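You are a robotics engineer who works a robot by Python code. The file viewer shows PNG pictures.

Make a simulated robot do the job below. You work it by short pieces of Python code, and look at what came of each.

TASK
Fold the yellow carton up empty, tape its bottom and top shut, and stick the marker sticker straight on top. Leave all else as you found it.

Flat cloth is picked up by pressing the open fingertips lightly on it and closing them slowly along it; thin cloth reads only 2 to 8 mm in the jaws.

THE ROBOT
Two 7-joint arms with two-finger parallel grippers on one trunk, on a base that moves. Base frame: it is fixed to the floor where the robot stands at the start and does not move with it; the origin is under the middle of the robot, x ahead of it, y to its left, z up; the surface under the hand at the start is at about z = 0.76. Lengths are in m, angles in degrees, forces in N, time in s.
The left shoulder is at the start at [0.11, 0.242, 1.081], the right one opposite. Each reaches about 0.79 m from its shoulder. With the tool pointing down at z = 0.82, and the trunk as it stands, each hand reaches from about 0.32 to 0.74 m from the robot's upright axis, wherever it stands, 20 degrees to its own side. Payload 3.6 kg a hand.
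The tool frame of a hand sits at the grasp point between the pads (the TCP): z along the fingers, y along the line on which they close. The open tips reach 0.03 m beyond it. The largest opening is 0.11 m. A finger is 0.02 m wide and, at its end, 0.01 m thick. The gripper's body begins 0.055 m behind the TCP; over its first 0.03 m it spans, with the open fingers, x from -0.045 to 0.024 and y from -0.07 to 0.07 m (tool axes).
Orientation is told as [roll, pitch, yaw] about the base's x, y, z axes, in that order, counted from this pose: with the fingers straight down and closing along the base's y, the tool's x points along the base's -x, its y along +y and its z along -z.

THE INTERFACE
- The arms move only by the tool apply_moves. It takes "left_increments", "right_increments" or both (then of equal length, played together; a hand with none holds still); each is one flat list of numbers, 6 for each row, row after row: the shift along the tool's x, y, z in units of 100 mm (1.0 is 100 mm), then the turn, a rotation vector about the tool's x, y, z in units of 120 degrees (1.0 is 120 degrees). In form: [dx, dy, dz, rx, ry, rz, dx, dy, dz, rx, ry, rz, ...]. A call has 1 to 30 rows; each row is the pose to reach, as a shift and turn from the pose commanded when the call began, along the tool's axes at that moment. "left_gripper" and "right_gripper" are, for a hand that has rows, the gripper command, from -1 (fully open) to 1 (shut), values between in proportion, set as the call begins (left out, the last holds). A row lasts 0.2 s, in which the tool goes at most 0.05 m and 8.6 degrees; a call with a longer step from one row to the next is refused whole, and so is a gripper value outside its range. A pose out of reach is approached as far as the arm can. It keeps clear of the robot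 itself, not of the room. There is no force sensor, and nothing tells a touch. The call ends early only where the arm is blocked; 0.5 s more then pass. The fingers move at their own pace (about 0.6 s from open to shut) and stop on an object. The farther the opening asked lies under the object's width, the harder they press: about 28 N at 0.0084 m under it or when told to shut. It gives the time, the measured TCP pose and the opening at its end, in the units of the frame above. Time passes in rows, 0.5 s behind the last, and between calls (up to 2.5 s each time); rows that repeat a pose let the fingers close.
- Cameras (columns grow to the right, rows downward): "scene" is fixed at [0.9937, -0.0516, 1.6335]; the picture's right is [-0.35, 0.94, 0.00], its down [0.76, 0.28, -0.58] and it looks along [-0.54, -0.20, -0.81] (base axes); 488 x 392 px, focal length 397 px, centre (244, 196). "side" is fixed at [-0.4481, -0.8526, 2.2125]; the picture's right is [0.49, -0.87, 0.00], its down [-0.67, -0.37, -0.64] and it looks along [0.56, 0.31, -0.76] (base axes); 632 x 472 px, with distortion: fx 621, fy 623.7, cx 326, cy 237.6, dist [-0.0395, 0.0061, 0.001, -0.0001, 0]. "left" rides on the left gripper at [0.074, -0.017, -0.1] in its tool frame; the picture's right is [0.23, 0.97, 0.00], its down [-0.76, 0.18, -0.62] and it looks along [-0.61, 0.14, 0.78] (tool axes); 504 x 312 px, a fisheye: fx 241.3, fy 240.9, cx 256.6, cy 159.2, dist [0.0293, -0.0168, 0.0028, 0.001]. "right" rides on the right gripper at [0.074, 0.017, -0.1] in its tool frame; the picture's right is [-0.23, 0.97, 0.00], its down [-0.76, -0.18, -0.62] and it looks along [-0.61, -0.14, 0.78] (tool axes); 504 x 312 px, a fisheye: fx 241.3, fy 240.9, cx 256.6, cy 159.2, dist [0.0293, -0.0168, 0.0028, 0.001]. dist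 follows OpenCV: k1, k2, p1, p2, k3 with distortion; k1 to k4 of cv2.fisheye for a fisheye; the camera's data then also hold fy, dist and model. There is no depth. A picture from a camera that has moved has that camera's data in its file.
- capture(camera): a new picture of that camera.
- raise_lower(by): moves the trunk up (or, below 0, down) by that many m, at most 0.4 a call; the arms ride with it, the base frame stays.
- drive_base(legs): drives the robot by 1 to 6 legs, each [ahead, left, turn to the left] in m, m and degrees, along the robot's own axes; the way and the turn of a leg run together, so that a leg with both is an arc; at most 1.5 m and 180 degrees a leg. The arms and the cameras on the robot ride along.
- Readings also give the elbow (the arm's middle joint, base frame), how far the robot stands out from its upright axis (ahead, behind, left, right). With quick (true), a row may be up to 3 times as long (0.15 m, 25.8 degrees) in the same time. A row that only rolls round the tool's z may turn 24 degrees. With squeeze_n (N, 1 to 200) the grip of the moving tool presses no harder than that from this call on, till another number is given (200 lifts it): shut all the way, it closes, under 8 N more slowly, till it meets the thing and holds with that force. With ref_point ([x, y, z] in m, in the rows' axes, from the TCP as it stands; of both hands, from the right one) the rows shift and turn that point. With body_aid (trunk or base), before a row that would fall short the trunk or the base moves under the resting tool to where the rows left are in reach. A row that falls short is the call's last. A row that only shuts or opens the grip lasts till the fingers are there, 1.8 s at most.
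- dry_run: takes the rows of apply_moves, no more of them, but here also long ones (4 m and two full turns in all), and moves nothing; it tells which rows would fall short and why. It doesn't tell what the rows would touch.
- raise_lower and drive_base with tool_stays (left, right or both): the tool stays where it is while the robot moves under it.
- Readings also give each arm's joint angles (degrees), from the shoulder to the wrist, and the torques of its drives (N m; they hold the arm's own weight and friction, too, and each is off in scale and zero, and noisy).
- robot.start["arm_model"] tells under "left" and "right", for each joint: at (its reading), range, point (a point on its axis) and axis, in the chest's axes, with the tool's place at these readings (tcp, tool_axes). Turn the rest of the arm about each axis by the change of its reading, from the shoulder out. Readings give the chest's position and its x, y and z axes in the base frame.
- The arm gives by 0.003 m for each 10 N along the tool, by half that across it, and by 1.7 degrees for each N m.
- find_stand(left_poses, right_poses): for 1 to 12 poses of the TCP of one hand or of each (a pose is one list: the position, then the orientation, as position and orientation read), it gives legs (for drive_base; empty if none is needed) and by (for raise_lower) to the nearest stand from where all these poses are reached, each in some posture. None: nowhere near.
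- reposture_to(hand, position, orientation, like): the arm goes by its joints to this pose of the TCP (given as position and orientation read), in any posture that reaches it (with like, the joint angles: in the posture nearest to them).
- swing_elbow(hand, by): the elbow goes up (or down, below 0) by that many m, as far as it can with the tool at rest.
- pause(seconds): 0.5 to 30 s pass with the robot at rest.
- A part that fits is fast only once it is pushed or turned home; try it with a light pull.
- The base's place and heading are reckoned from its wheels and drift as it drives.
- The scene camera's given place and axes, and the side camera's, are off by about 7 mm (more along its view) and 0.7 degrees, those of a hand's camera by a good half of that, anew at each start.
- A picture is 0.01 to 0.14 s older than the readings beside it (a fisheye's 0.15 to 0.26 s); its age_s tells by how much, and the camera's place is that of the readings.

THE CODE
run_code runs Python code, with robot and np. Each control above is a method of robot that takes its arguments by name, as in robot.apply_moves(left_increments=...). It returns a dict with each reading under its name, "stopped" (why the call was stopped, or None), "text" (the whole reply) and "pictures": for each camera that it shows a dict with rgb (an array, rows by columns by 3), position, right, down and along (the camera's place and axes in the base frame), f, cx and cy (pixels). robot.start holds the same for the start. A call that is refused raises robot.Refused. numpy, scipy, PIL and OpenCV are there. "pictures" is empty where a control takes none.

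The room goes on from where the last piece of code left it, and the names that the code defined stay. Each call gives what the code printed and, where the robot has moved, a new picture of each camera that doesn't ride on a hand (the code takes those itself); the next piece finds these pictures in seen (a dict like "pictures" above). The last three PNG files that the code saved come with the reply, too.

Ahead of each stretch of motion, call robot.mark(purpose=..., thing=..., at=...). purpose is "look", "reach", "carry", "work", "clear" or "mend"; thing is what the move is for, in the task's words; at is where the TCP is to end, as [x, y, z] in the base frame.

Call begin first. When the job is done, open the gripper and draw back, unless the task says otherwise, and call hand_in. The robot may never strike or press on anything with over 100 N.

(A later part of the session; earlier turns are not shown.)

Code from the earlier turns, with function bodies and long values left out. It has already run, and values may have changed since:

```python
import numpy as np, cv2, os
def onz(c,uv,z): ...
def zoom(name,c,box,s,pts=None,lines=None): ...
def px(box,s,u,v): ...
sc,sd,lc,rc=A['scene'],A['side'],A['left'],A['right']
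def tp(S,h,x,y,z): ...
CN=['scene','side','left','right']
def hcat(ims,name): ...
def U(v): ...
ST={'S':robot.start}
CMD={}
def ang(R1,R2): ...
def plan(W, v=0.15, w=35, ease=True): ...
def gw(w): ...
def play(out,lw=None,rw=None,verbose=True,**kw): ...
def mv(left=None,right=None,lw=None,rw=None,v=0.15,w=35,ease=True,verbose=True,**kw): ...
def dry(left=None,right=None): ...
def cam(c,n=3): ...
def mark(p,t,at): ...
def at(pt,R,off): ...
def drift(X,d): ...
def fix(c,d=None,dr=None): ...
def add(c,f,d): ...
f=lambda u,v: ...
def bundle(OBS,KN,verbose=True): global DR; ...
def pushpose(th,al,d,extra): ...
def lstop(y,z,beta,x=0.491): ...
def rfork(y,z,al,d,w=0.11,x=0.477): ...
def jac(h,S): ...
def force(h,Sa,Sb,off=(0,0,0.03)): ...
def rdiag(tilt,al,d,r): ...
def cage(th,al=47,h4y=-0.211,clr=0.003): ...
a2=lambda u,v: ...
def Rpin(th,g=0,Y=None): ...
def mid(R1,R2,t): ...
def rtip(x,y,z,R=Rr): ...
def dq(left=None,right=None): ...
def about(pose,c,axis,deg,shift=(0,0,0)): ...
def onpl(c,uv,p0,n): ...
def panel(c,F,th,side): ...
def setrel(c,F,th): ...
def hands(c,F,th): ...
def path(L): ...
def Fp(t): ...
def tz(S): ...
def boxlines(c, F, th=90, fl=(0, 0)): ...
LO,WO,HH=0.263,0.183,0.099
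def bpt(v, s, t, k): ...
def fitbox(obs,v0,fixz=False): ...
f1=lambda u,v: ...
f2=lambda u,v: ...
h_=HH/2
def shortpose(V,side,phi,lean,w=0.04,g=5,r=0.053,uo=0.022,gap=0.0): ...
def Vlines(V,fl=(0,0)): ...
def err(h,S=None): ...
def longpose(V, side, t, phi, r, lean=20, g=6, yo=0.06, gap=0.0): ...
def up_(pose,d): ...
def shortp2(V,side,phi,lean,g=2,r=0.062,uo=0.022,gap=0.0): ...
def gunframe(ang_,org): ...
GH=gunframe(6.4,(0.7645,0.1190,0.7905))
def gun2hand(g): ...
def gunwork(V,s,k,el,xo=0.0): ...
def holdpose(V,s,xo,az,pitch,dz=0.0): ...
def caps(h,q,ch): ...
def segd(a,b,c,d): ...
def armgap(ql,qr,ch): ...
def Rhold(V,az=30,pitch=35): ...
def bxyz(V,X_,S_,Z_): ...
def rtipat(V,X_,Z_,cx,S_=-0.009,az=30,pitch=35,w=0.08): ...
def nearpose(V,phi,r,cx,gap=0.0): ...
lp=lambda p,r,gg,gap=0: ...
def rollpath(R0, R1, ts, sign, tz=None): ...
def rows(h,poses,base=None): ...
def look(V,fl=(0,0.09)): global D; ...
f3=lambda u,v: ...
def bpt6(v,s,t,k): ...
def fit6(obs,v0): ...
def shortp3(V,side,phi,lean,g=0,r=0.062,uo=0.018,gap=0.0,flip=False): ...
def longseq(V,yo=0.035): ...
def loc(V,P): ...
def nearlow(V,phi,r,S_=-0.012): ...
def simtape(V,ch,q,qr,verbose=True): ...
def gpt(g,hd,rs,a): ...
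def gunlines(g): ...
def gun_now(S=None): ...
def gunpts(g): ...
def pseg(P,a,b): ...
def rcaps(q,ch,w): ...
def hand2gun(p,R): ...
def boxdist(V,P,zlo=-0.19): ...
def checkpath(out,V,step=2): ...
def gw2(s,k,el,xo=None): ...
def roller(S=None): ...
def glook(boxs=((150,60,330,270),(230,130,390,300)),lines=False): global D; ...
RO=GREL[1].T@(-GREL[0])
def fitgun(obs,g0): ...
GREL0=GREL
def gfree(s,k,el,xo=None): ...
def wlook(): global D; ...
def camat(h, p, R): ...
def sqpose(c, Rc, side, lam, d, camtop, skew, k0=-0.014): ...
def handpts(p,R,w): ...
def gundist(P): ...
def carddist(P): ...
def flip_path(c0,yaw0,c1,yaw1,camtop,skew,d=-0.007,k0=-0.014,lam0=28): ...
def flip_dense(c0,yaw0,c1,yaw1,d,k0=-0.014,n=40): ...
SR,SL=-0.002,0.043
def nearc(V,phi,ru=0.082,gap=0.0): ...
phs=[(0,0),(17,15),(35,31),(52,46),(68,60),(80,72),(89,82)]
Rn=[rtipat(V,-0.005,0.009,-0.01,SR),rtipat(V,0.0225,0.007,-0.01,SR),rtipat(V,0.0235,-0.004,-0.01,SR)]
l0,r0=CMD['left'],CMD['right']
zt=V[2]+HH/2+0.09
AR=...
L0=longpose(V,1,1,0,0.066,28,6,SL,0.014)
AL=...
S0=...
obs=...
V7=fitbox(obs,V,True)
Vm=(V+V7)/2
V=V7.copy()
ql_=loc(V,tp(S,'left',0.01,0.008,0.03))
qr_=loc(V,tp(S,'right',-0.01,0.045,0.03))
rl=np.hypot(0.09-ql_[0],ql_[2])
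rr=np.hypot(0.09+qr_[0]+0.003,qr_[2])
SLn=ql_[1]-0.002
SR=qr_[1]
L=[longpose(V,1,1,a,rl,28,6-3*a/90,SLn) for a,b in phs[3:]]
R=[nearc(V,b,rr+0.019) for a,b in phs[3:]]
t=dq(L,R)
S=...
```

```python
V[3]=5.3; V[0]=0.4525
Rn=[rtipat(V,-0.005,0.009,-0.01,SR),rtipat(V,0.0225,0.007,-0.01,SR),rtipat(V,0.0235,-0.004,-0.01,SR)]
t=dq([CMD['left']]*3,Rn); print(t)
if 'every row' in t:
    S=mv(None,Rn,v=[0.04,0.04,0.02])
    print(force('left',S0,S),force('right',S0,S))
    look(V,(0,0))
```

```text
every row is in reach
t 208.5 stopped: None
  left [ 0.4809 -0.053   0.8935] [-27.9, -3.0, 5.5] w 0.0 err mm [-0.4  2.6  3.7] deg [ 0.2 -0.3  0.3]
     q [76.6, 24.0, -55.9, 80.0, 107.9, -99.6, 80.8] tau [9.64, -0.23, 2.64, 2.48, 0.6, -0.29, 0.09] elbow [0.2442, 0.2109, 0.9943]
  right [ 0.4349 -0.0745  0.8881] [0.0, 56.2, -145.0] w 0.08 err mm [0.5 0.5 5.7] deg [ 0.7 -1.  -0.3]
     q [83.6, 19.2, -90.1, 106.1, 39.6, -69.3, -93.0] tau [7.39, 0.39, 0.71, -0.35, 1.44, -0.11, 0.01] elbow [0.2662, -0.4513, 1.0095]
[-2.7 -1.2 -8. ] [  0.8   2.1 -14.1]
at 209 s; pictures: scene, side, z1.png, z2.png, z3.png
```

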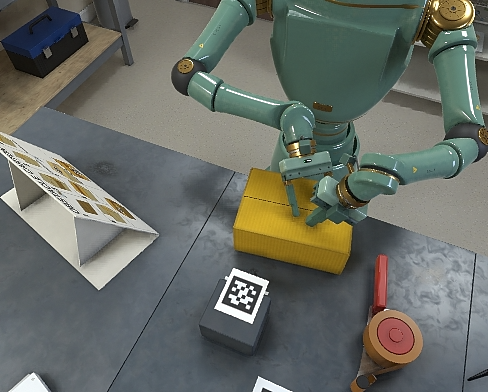

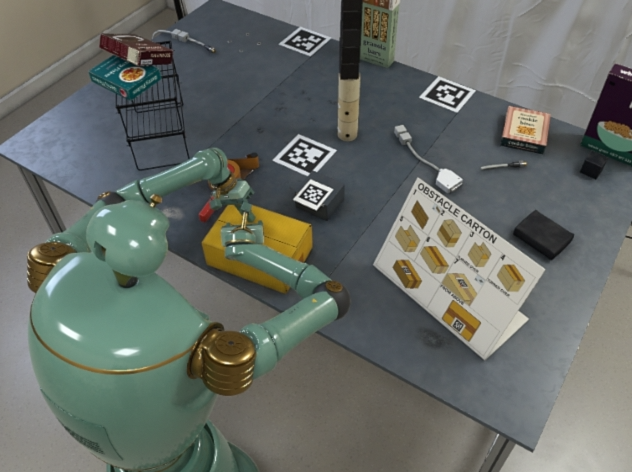

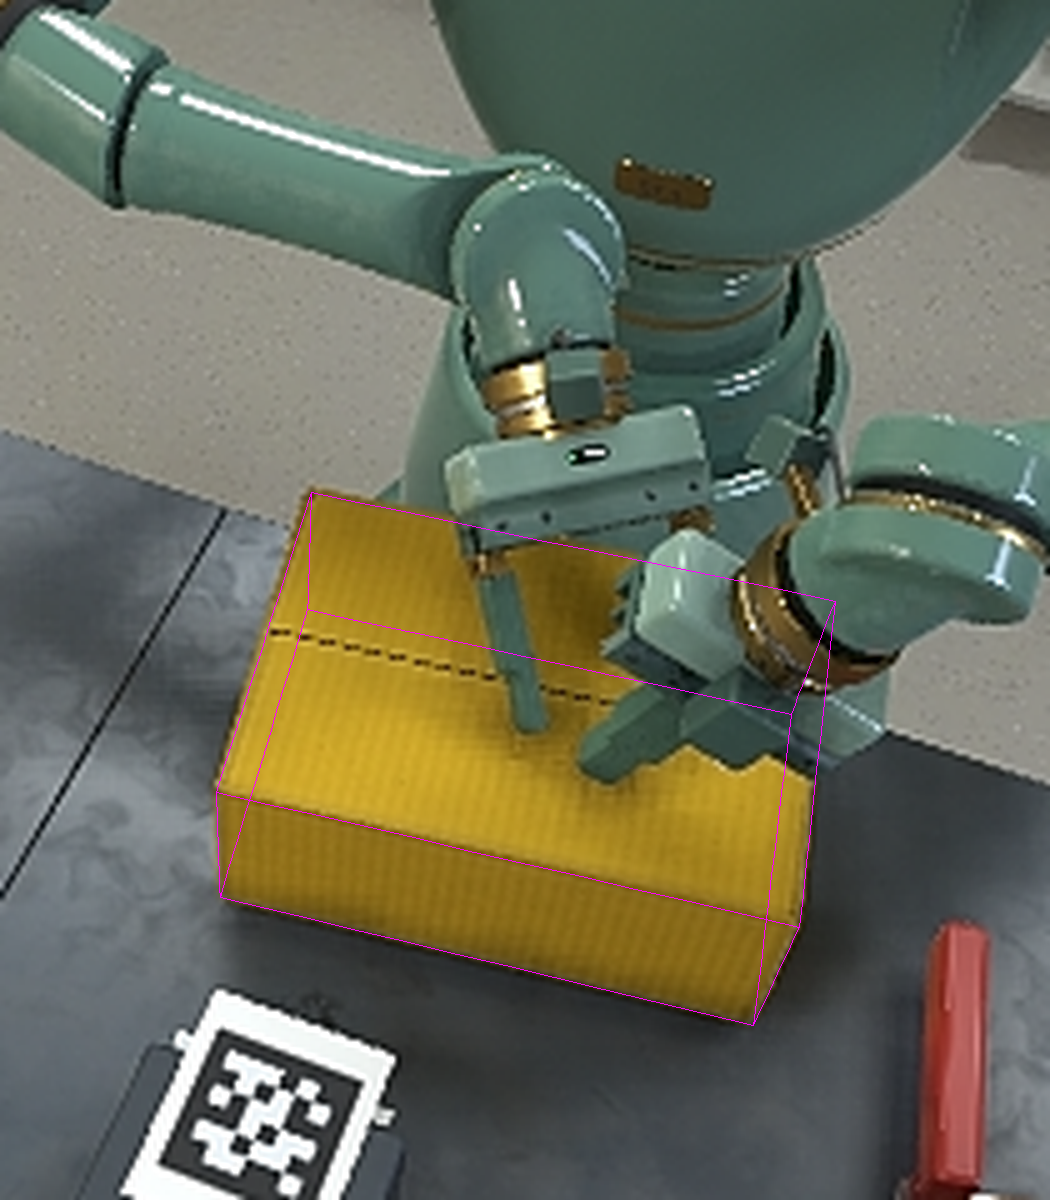

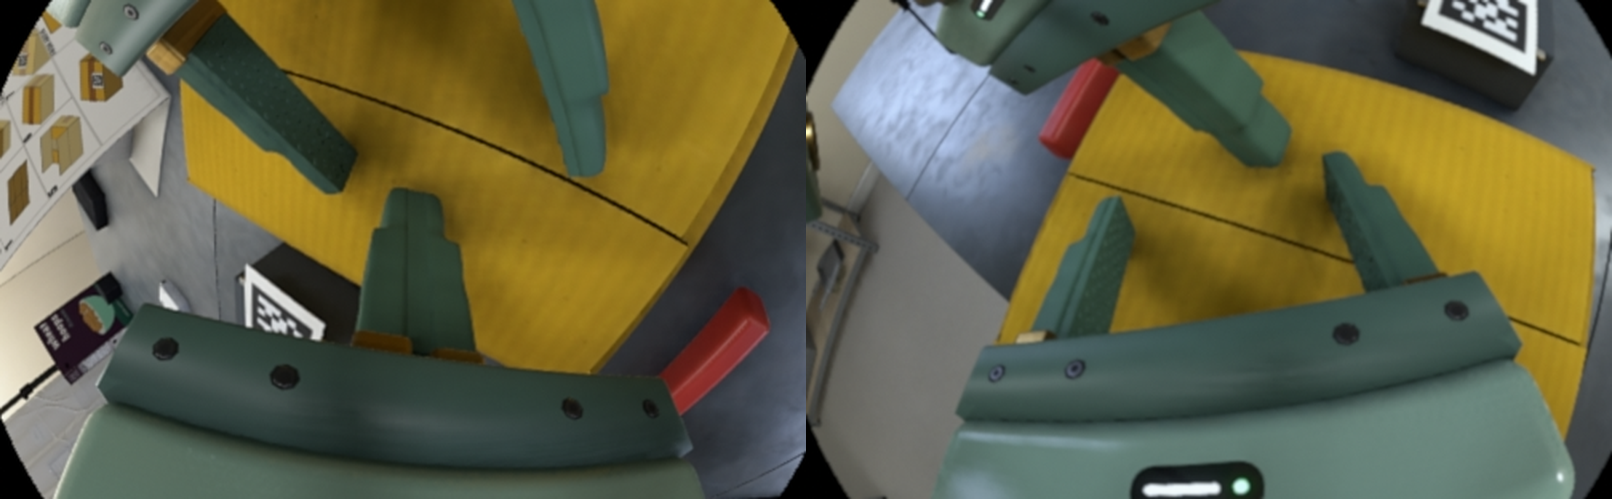

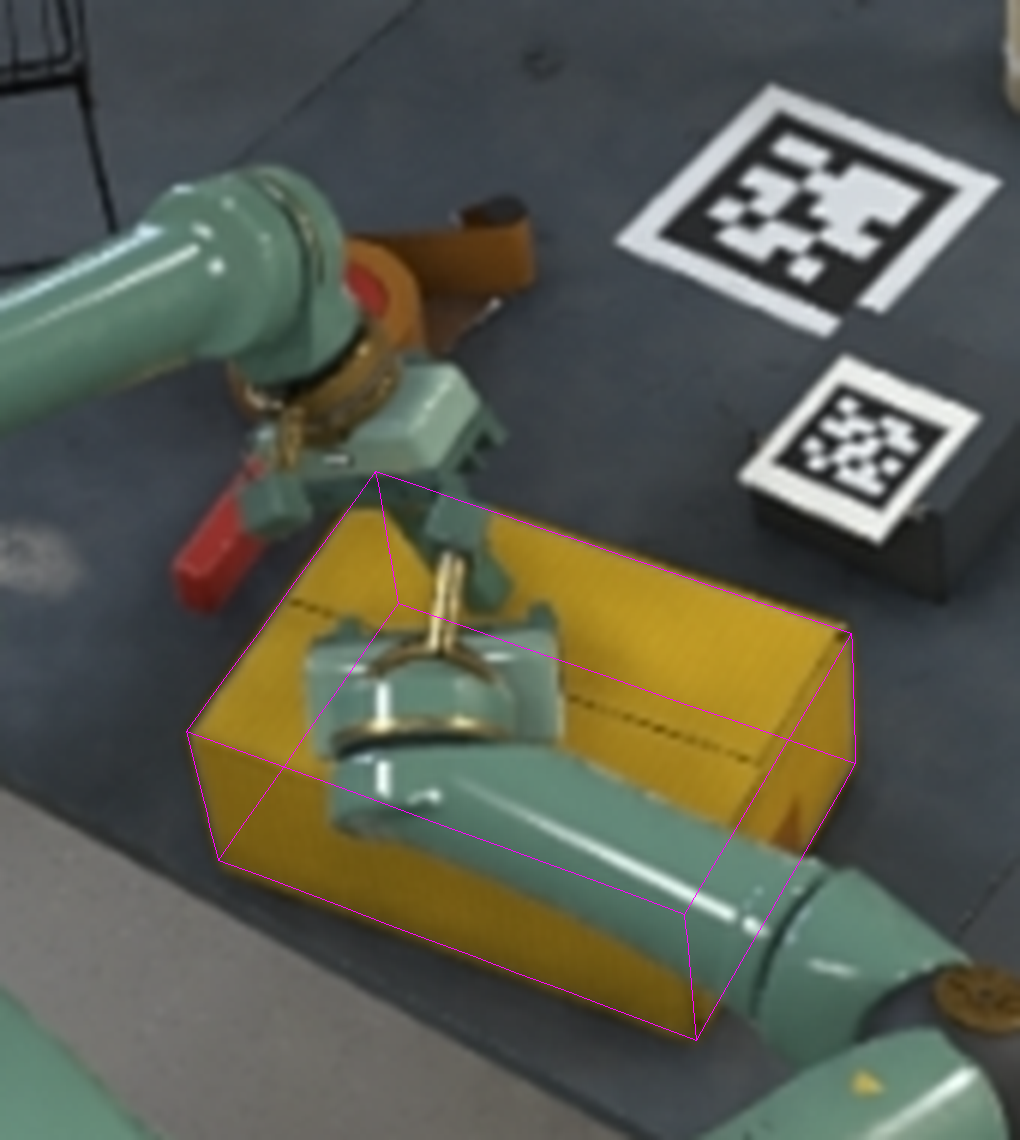

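```python
GREL=GREL0
GH2=(GH[0]+np.array([-0.003,-0.0005,0]),GH[1])
g0=gun2hand(GH2); g0=(g0[0]+np.array([0,-0.002,0.002]),g0[1]); l0=CMD['left']
pre=(g0[0]-0.06*g0[1][:,2],g0[1])
W0=[(l0[0]+np.array([0.001,0.003,0.022]),l0[1])]
WL=[(l0[0]+np.array([0.006,0.05,0.05]),mid(l0[1],g0[1],0.15)),(np.array([0.50,0.095,0.915]),mid(l0[1],g0[1],0.7)),pre]
XO=-0.002
gA=gun2hand(gunwork(V,0.13,0.135,87,0.06)); lift=(g0[0]+np.array([-0.01,0.025,0.09]),g0[1])
ts=[0.2,0.4,0.6,0.8,1.0]; Rs=rollpath(g0[1],gA[1],ts,1)
Ps=[np.array(x) for x in ((0.535,0.185,0.96),(0.52,0.19,1.035),(0.505,0.17,1.09),(0.495,0.11,1.13))]+[gA[0]]
WG=[lift]+list(zip(Ps,Rs))+[gun2hand(gunwork(V,*a)) for a in ((0.0,0.135,87,0.062),(-0.11,0.115,87,0.045),(-0.16,0.08,87,0.008),(-0.163,0.012,87,0.0))]
t=dq(W0+WL+[g0]+WG+[gw2(-0.139,0.007,87),gw2(-0.138,0.057,87),gw2(-0.09,0.0645,87)]); print(t)
out=plan({'left':W0+WL},0.16,35)
print([round(boxdist(V,handpts(*a,0.04)),3) for a in out['left']])
if 'every row' in t:
    mark('clear','long flaps of the carton',W0[0][0])
    mv(W0,None,v=0.06,verbose=False)
    mark('reach','tape gun',g0[0])
    S=mv(WL,None,v=[0.14,0.17,0.13],w=35,lw=0.04)
    print(force('right',S0,S))
    D={c:cam(c) for c in CN}
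    zoom('z1.png',fix(D['scene']),(220,150,460,392),5,None,gunlines(GH2)+Vlines(V,(0,0)))
    zoom('z2.png',fix(D['left']),(130,0,400,220),4,None,gunlines(GH2))
    zoom('z3.png',fix(D['right']),(0,0,504,312),2.5,None,Vlines(V,(0,0)))
```

```text
every row is in reach
[np.float64(0.001), np.float64(0.024), np.float64(0.035), np.float64(0.035), np.float64(0.043), np.float64(0.037), np.float64(0.038), np.float64(0.045), np.float64(0.036), np.float64(0.028)]
t 212.4 stopped: None
  left [0.5225 0.1224 0.8372] [0.0, -39.7, 6.6] w 0.04 err mm [-0.5  1.5 -2.8] deg [-0.   0.3  0.2]
     q [64.7, 41.1, -58.7, 95.6, 55.7, -85.1, 79.4] tau [13.23, 3.49, 6.61, 3.39, -0.51, 0.16, 0.07] elbow [0.1803, 0.2911, 0.9654]
  right [ 0.4352 -0.0745  0.888 ] [0.0, 56.3, -145.0] w 0.08 err mm [0.8 0.5 5.6] deg [ 0.7 -1.1 -0.3]
     q [83.6, 19.2, -90.0, 106.2, 39.4, -69.4, -92.9] tau [7.58, 0.54, 0.76, -0.11, 1.45, -0.01, -0.03] elbow [0.2695, -0.4498, 1.0085]
[  0.4   2.2 -13.8]
at 212 s; pictures: scene, side, z1.png, z2.png, z3.png
```

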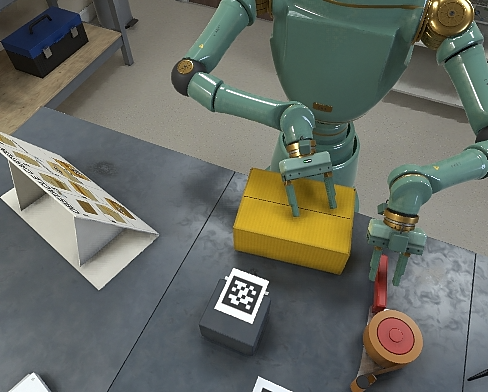

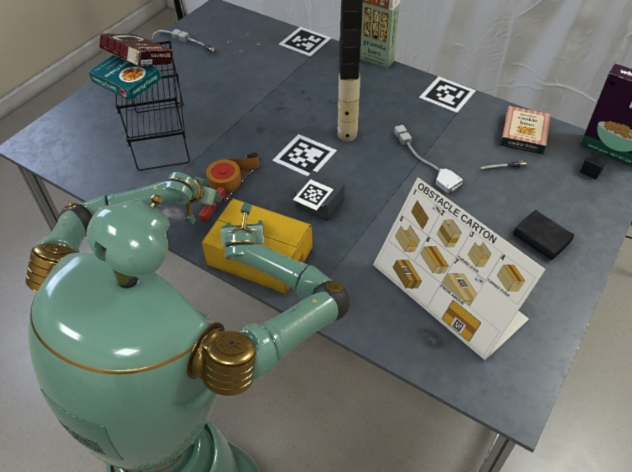

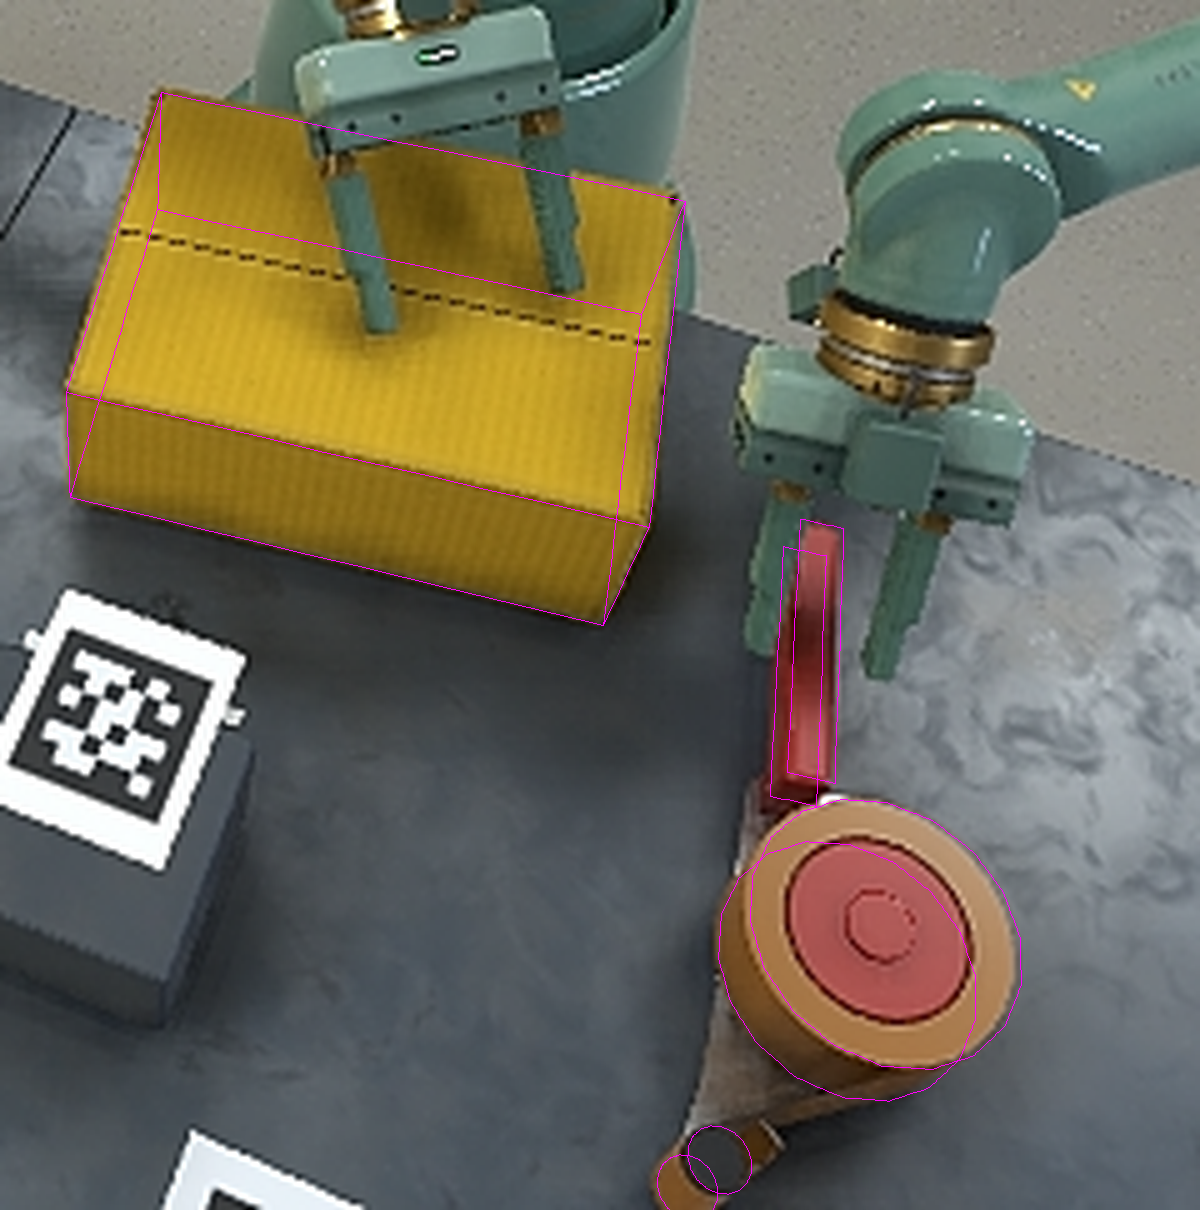

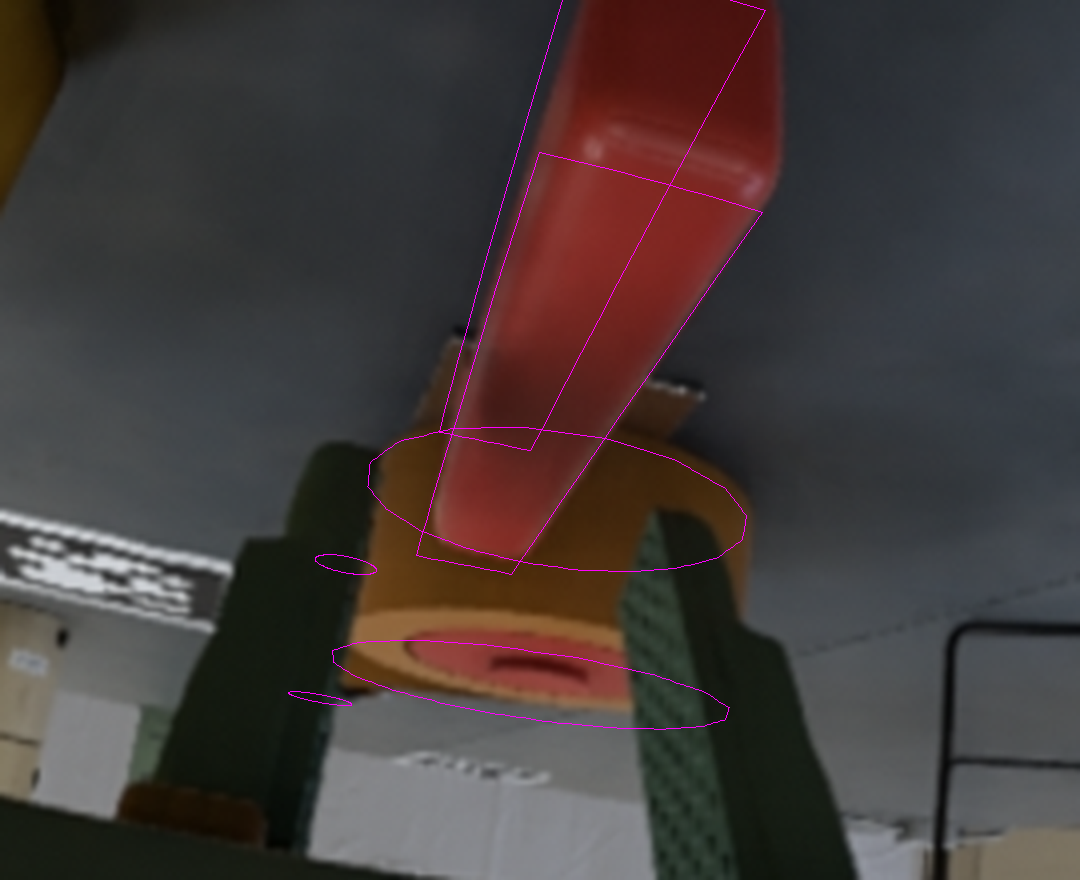

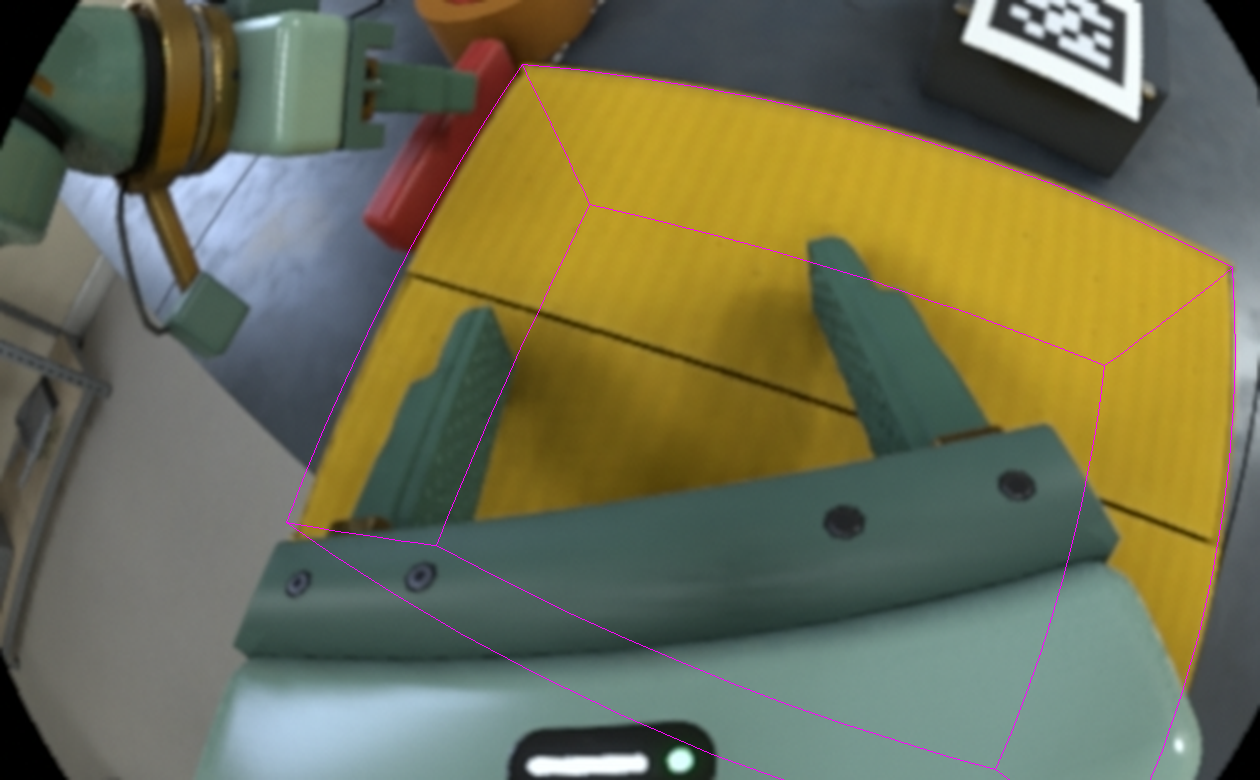

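```python
fz=lambda u,v: px((220,150),5,u,v)
obs=[(sc,fz(66,391),(-1,1,h_)),(sc,fz(650,524),(1,1,h_)),(sc,fz(156,90),(-1,-1,h_)),(sc,fz(682,198),(1,-1,h_)),(sc,fz(72,498),(-1,1,-h_-0.002)),(sc,fz(604,622),(1,1,-h_-0.002)),
(sd,f2(186,732),(1,-1,h_)),(sd,f2(851,630),(-1,1,h_)),(sd,f2(697,1040),(-1,-1,-h_-0.002)),(sd,f2(218,862),(1,-1,-h_-0.002))]
V8=fitbox(obs,V,True); V8[2]=V[2]; V=V8
for nm,c,u in (('seam L',fix(D['right']),(409/2.5,273/2.5)),('seam R',fix(D['right']),(1214/2.5,541/2.5)),('seam R sc',fix(sc),fz(121,232)),('seam L sc',fix(sc),fz(652,343))):
    print(nm,np.round(loc(V,onz(c,u,V[2]+HH/2+0.003)),4))
mark('reach','tape gun',g0[0])
S=mv([g0],None,v=0.08,verbose=False)
S=play({'left':[CMD['left']]},lw=0)
Sg=S; Dg={'left':cam('left')}
gA=gun2hand(gunwork(V,0.13,0.135,87,0.06)); Rs=rollpath(g0[1],gA[1],ts,1)
Ps=[np.array(x) for x in ((0.535,0.185,0.96),(0.52,0.19,1.035),(0.505,0.17,1.09),(0.495,0.11,1.13))]+[gA[0]]
WG=[(g0[0]+np.array([0,0.002,0.025]),g0[1]),lift]+list(zip(Ps,Rs))+[gun2hand(gunwork(V,*a)) for a in ((0.0,0.135,87,0.062),(-0.11,0.115,87,0.045),(-0.16,0.08,87,0.008),(-0.163,0.012,87,0.0))]
vG=[0.07,0.13]+[0.17]*5+[0.2,0.18,0.13,0.09]
outG=plan({'left':WG},vG,38); checkpath(outG['left'],V,3)
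print(min(carddist(gunpts(hand2gun(*a))) for a in outG['left']))
print(dq(WG))
```

```text
[ 0.4517 -0.1051  0.8116  5.6135 90.7385] [ 0.2  0.2  0.1  0.   0.6  0.5  0.2  0.  -0.3  0.2 -0.   0.4  0.2  0.4
  0.   0.5  0.3  0.6  0.2  0.6  0.2  0. ]
seam L [-0.0009  0.1248  0.003 ]
seam R [-0.0004 -0.1266  0.003 ]
seam R sc [ 0.0003 -0.1288  0.003 ]
seam L sc [-0.0009  0.1236  0.003 ]
t 214.3 stopped: None
  left [0.5603 0.1284 0.7917] [0.1, -39.8, 6.7] w 0.0218 err mm [-1.   3.2 -2.3] deg [0.1 0.2 0.4]
     q [64.4, 35.1, -59.9, 80.4, 49.8, -73.2, 71.1] tau [14.85, 2.23, 6.25, 3.3, -0.4, 0.13, 0.06] elbow [0.1947, 0.2656, 0.9501]
  right [ 0.4352 -0.0745  0.888 ] [0.0, 56.3, -145.0] w 0.08 err mm [0.8 0.5 5.6] deg [ 0.7 -1.1 -0.3]
     q [83.6, 19.2, -90.0, 106.2, 39.4, -69.3, -92.9] tau [7.76, 0.22, 0.81, -0.13, 1.45, -0.14, 0.02] elbow [0.2695, -0.4498, 1.0085]
0 [0.561 0.125 0.8  ] q [ 65  35 -60  81  51 -74  71] e 0.0 gun-right (0.141, 'f-1') arm 0.105 ('body', 'fing') box 0.075 maxy 0.22 minz 0.767
3 [0.556 0.141 0.861] q [ 69  39 -57  88  59 -83  72] e 0.0 gun-right (0.14, 'f-1') arm 0.121 ('body', 'fing') box 0.091 maxy 0.23 minz 0.828
6 [0.544 0.168 0.919] q [ 74  46 -57  94  67 -88  57] e 0.0 gun-right (0.188, 'f-1') arm 0.159 ('body', 'fing') box 0.127 maxy 0.25 minz 0.879
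9 [0.534 0.186 0.965] q [ 79  51 -57  98  73 -90  35] e 0.0 gun-right (0.232, 'f-1') arm 0.191 ('body', 'body') box 0.146 maxy 0.24 minz 0.905
12 [0.524 0.189 1.014] q [ 85  53 -57 100  79 -95  14] e 0.0 gun-right (0.225, 'f-1') arm 0.211 ('body', 'body') box 0.142 maxy 0.26 minz 0.923
15 [0.515 0.187 1.056] q [ 90  54 -57 102  84 -99  -7] e 0.0 gun-right (0.176, 'f1') arm 0.229 ('body', 'cam') box 0.112 maxy 0.27 minz 0.928
18 [0.505 0.171 1.089] q [  94   52  -57  104   88 -104  -25] e 0.0 gun-right (0.131, 'f-1') arm 0.237 ('body', 'cam') box 0.08 maxy 0.25 minz 0.927
21 [0.497 0.138 1.118] q [  99   49  -59  105   91 -110  -41] e 0.0 gun-right (0.095, 'f-1') arm 0.227 ('wrist', 'cam') box 0.068 maxy 0.21 minz 0.927
24 [0.495 0.09  1.136] q [ 103   42  -61  105   92 -115  -56] e 0.0 gun-right (0.078, 'f-1') arm 0.191 ('body', 'cam') box 0.065 maxy 0.14 minz 0.928
27 [0.498 0.024 1.146] q [ 106   32  -64  102   92 -119  -71] e 0.0 gun-right (0.072, 'cam') arm 0.151 ('body', 'cam') box 0.069 maxy 0.05 minz 0.933
30 [ 0.512 -0.088  1.146] q [ 109   14  -69   89   88 -120  -69] e 0.0 gun-right (0.053, 'f1') arm 0.132 ('body', 'cam') box 0.071 maxy -0.05 minz 0.935
33 [ 0.511 -0.203  1.134] q [ 111   -6  -72   70   82 -116  -68] e 0.0 gun-right (0.045, 'body') arm 0.128 ('body', 'cam') box 0.059 maxy -0.17 minz 0.923
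36 [ 0.482 -0.278  1.101] q [ 110  -18  -76   62   79 -115  -63] e 0.0 gun-right (0.081, 'body') arm 0.106 ('fore', 'wrist') box 0.034 maxy -0.24 minz 0.89
39 [ 0.47  -0.287  1.052] q [ 106  -18  -80   66   76 -114  -58] e 0.0 gun-right (0.095, 'body') arm 0.07 ('wrist', 'fore') box 0.02 maxy -0.25 minz 0.841
41 [ 0.468 -0.288  1.023] q [ 103  -17  -83   67   74 -112  -57] e 0.0 gun-right (0.093, 'body') arm 0.047 ('wrist', 'fore') box 0.021 maxy -0.25 minz 0.812
0.14725249195023704
every row is in reach
at 214 s; pictures: scene, side
```

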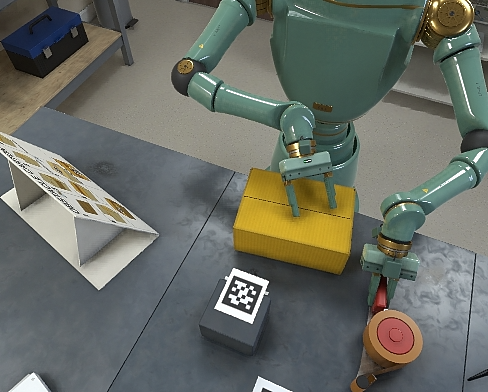

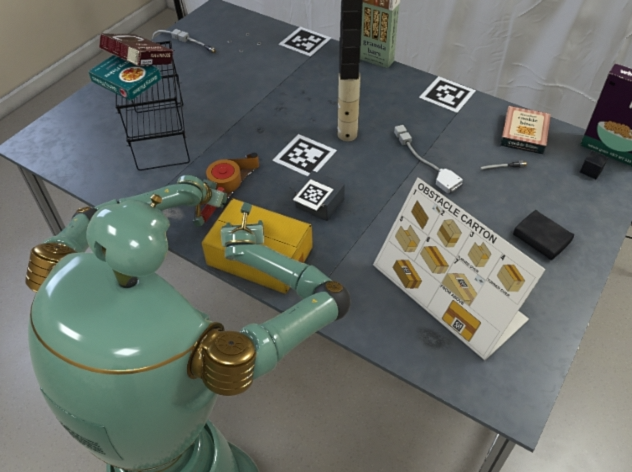

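```python
mark('carry','tape gun',WG[-1][0])
S=play(outG)
Sf=S
print(roller())
D={c:cam(c) for c in CN}; g=gun_now()
zoom('z1.png',fix(D['scene']),(160,90,330,280),6,None,gunlines(g)+Vlines(V,(0,0)))
zoom('z3.png',fix(D['side']),(230,150,390,310),6,None,gunlines(g)+Vlines(V,(0,0)))
hcat([zoom(None,fix(Dg['left']),(150,0,450,240),2),zoom(None,fix(D['left']),(150,0,450,240),2),zoom(None,fix(D['right']),(304,72,504,312),2,None,gunlines(g))],'z2.png')
```

```text
t 223.6 stopped: None
  left [ 0.4697 -0.2884  1.0189] [4.3, 49.5, -170.9] w 0.0219 err mm [ 1.5 -0.5 -4. ] deg [0.2 0.4 0.2]
     q [102.3, -17.4, -82.7, 66.9, 73.7, -112.4, -56.6] tau [15.97, -0.74, 7.1, 0.68, -1.43, -0.35, 0.04] elbow [0.2645, -0.0149, 1.1111]
  right [ 0.4352 -0.0747  0.8892] [0.0, 56.3, -145.0] w 0.08 err mm [0.8 0.3 6.8] deg [ 0.7 -1.1 -0.3]
     q [83.6, 19.2, -90.0, 106.2, 39.4, -69.4, -92.9] tau [7.56, 0.44, 0.84, -0.4, 1.53, -0.02, 0.0] elbow [0.2641, -0.4522, 1.0064]
[-1.000e-04 -1.629e-01  8.100e-03]
at 224 s; pictures: scene, side, z1.png, z3.png, z2.png
```

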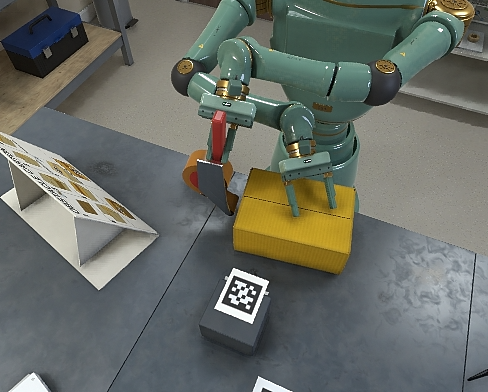

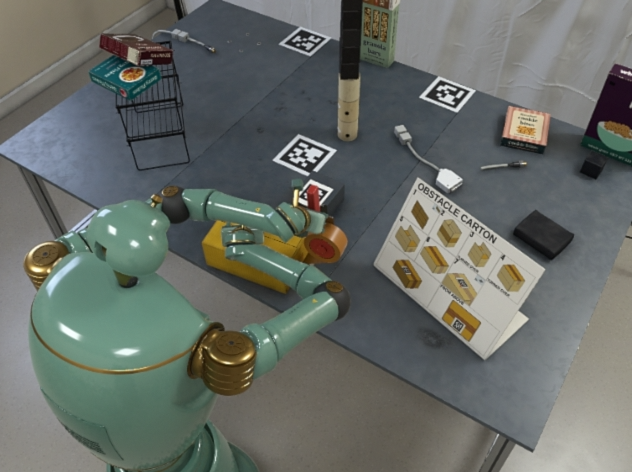

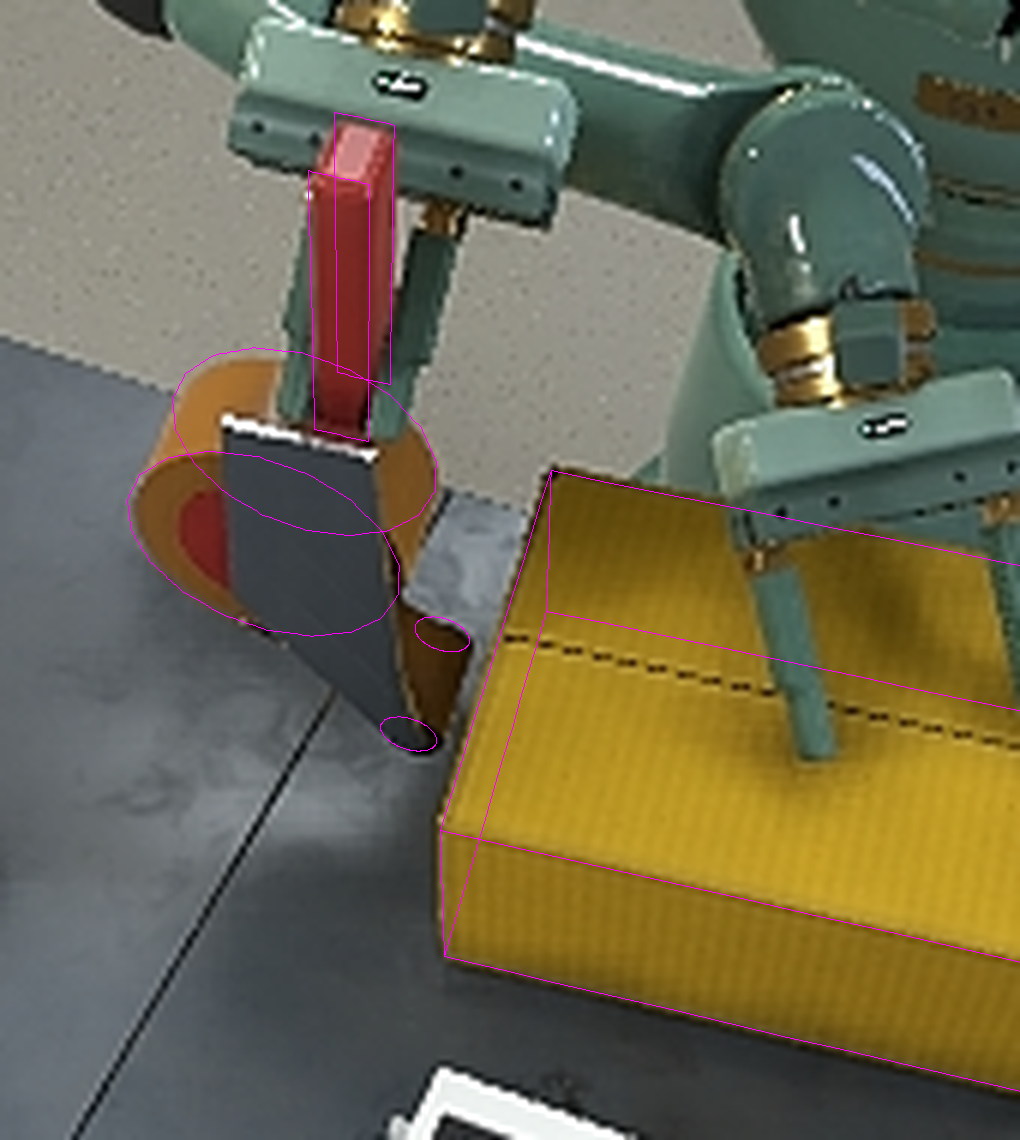

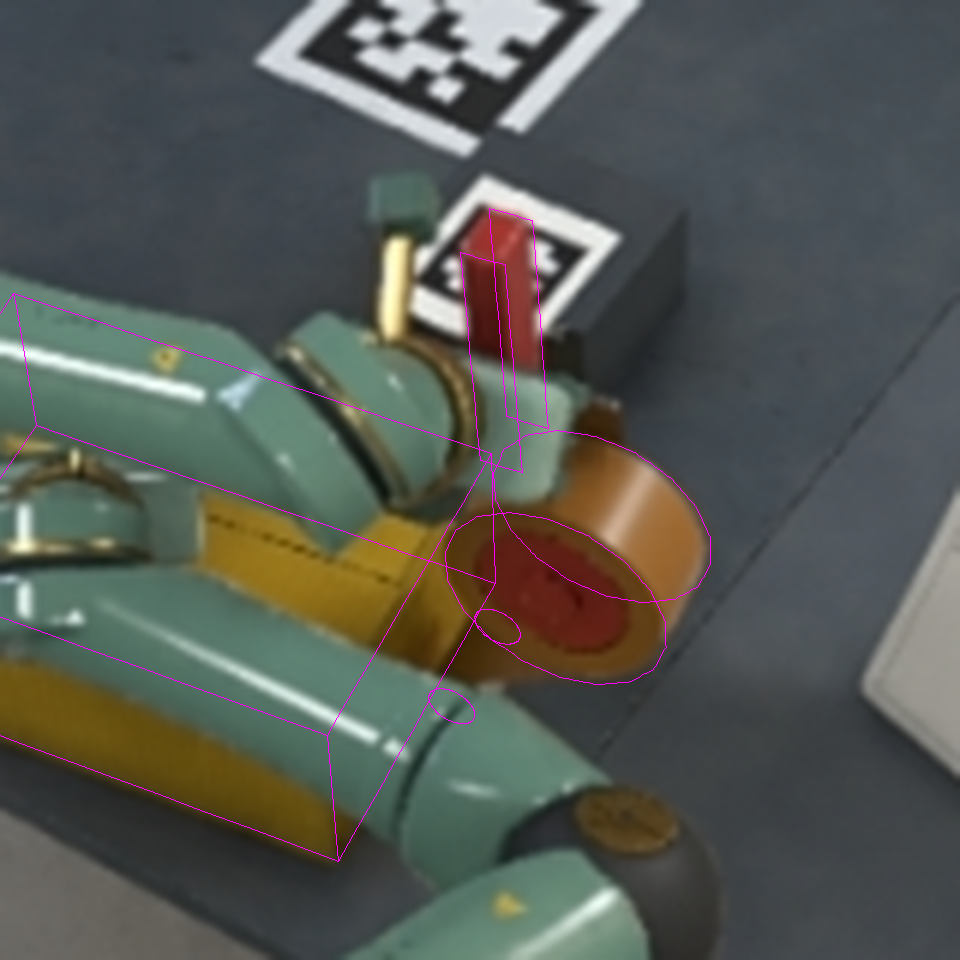

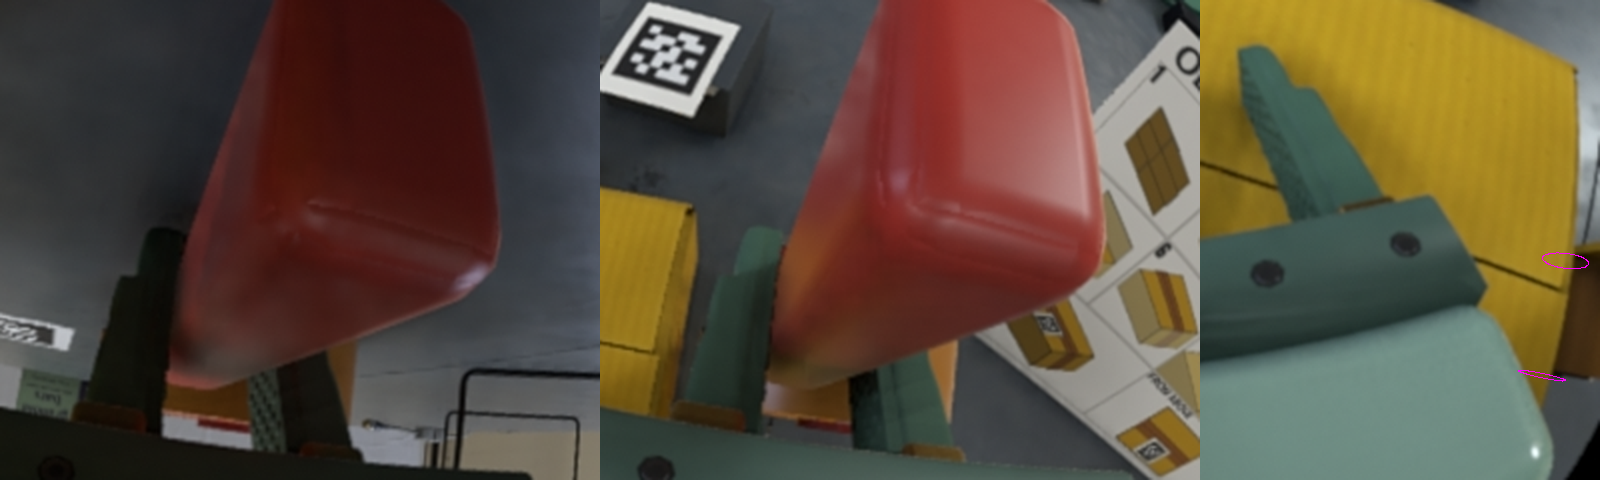

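```python
XO=-0.003
checkpath([gw2(s,0.065,87) for s in (-0.10,-0.09,-0.08)],V,1)
mark('work','tape gun on the top seam',gw2(0.14,0.0,40)[0])
S=mv([gw2(-0.150,0.008,87),gw2(-0.139,0.008,87)],None,v=[0.04,0.02],verbose=False)
f=force('left',Sf,S,RO); print(roller(),f)
if 1.8<f[1]<6:
    S=mv([gw2(-0.1385,0.046,87),gw2(-0.138,0.058,87),gw2(-0.135,0.0645,87),gw2(-0.127,0.0665,87),gw2(-0.090,0.0655,87)],None,v=0.035)
    print(roller(),force('left',Sf,S,RO))
glook(((200,130,330,270),(230,180,350,310)))
```

```text
0 [ 0.459 -0.226  1.076] q [ 108   -5  -79   83   85 -122  -51] e 0.0 gun-right (0.04, 'body') arm 0.079 ('body', 'wrist') box 0.001 maxy -0.19 minz 0.865
1 [ 0.458 -0.216  1.076] q [ 108   -3  -79   86   86 -123  -50] e 0.0 gun-right (0.032, 'body') arm 0.075 ('body', 'cam') box 0.001 maxy -0.18 minz 0.865
2 [ 0.457 -0.206  1.076] q [ 108   -2  -79   88   87 -123  -50] e 0.0 gun-right (0.023, 'body') arm 0.07 ('body', 'cam') box 0.001 maxy -0.17 minz 0.865
[-0.0027 -0.147   0.0047] [-1.3  5.2  0.6]
t 228.7 stopped: None
  left [ 0.4581 -0.2142  1.0772] [4.3, 50.0, -171.0] w 0.0218 err mm [0.  1.4 0.8] deg [ 0.2 -0.1  0.1]
     q [107.1, -3.6, -78.2, 85.7, 85.9, -124.0, -50.2] tau [12.05, 0.91, 5.42, -0.75, 0.04, -0.15, 0.14] elbow [0.2834, 0.0597, 1.1375]
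  right [ 0.4348 -0.0746  0.89  ] [0.1, 56.2, -145.0] w 0.08 err mm [0.4 0.4 7.6] deg [ 0.6 -1.  -0.4]
     q [83.5, 19.2, -90.1, 106.1, 39.3, -69.2, -93.0] tau [7.85, 0.74, 0.91, 0.01, 1.49, -0.15, 0.02] elbow [0.2641, -0.4522, 1.0064]
[-0.0026 -0.0878  0.0664] [-1.2  1.8 -7.2]
at 229 s; pictures: scene, side, z1.png, z3.png, z2.png
```

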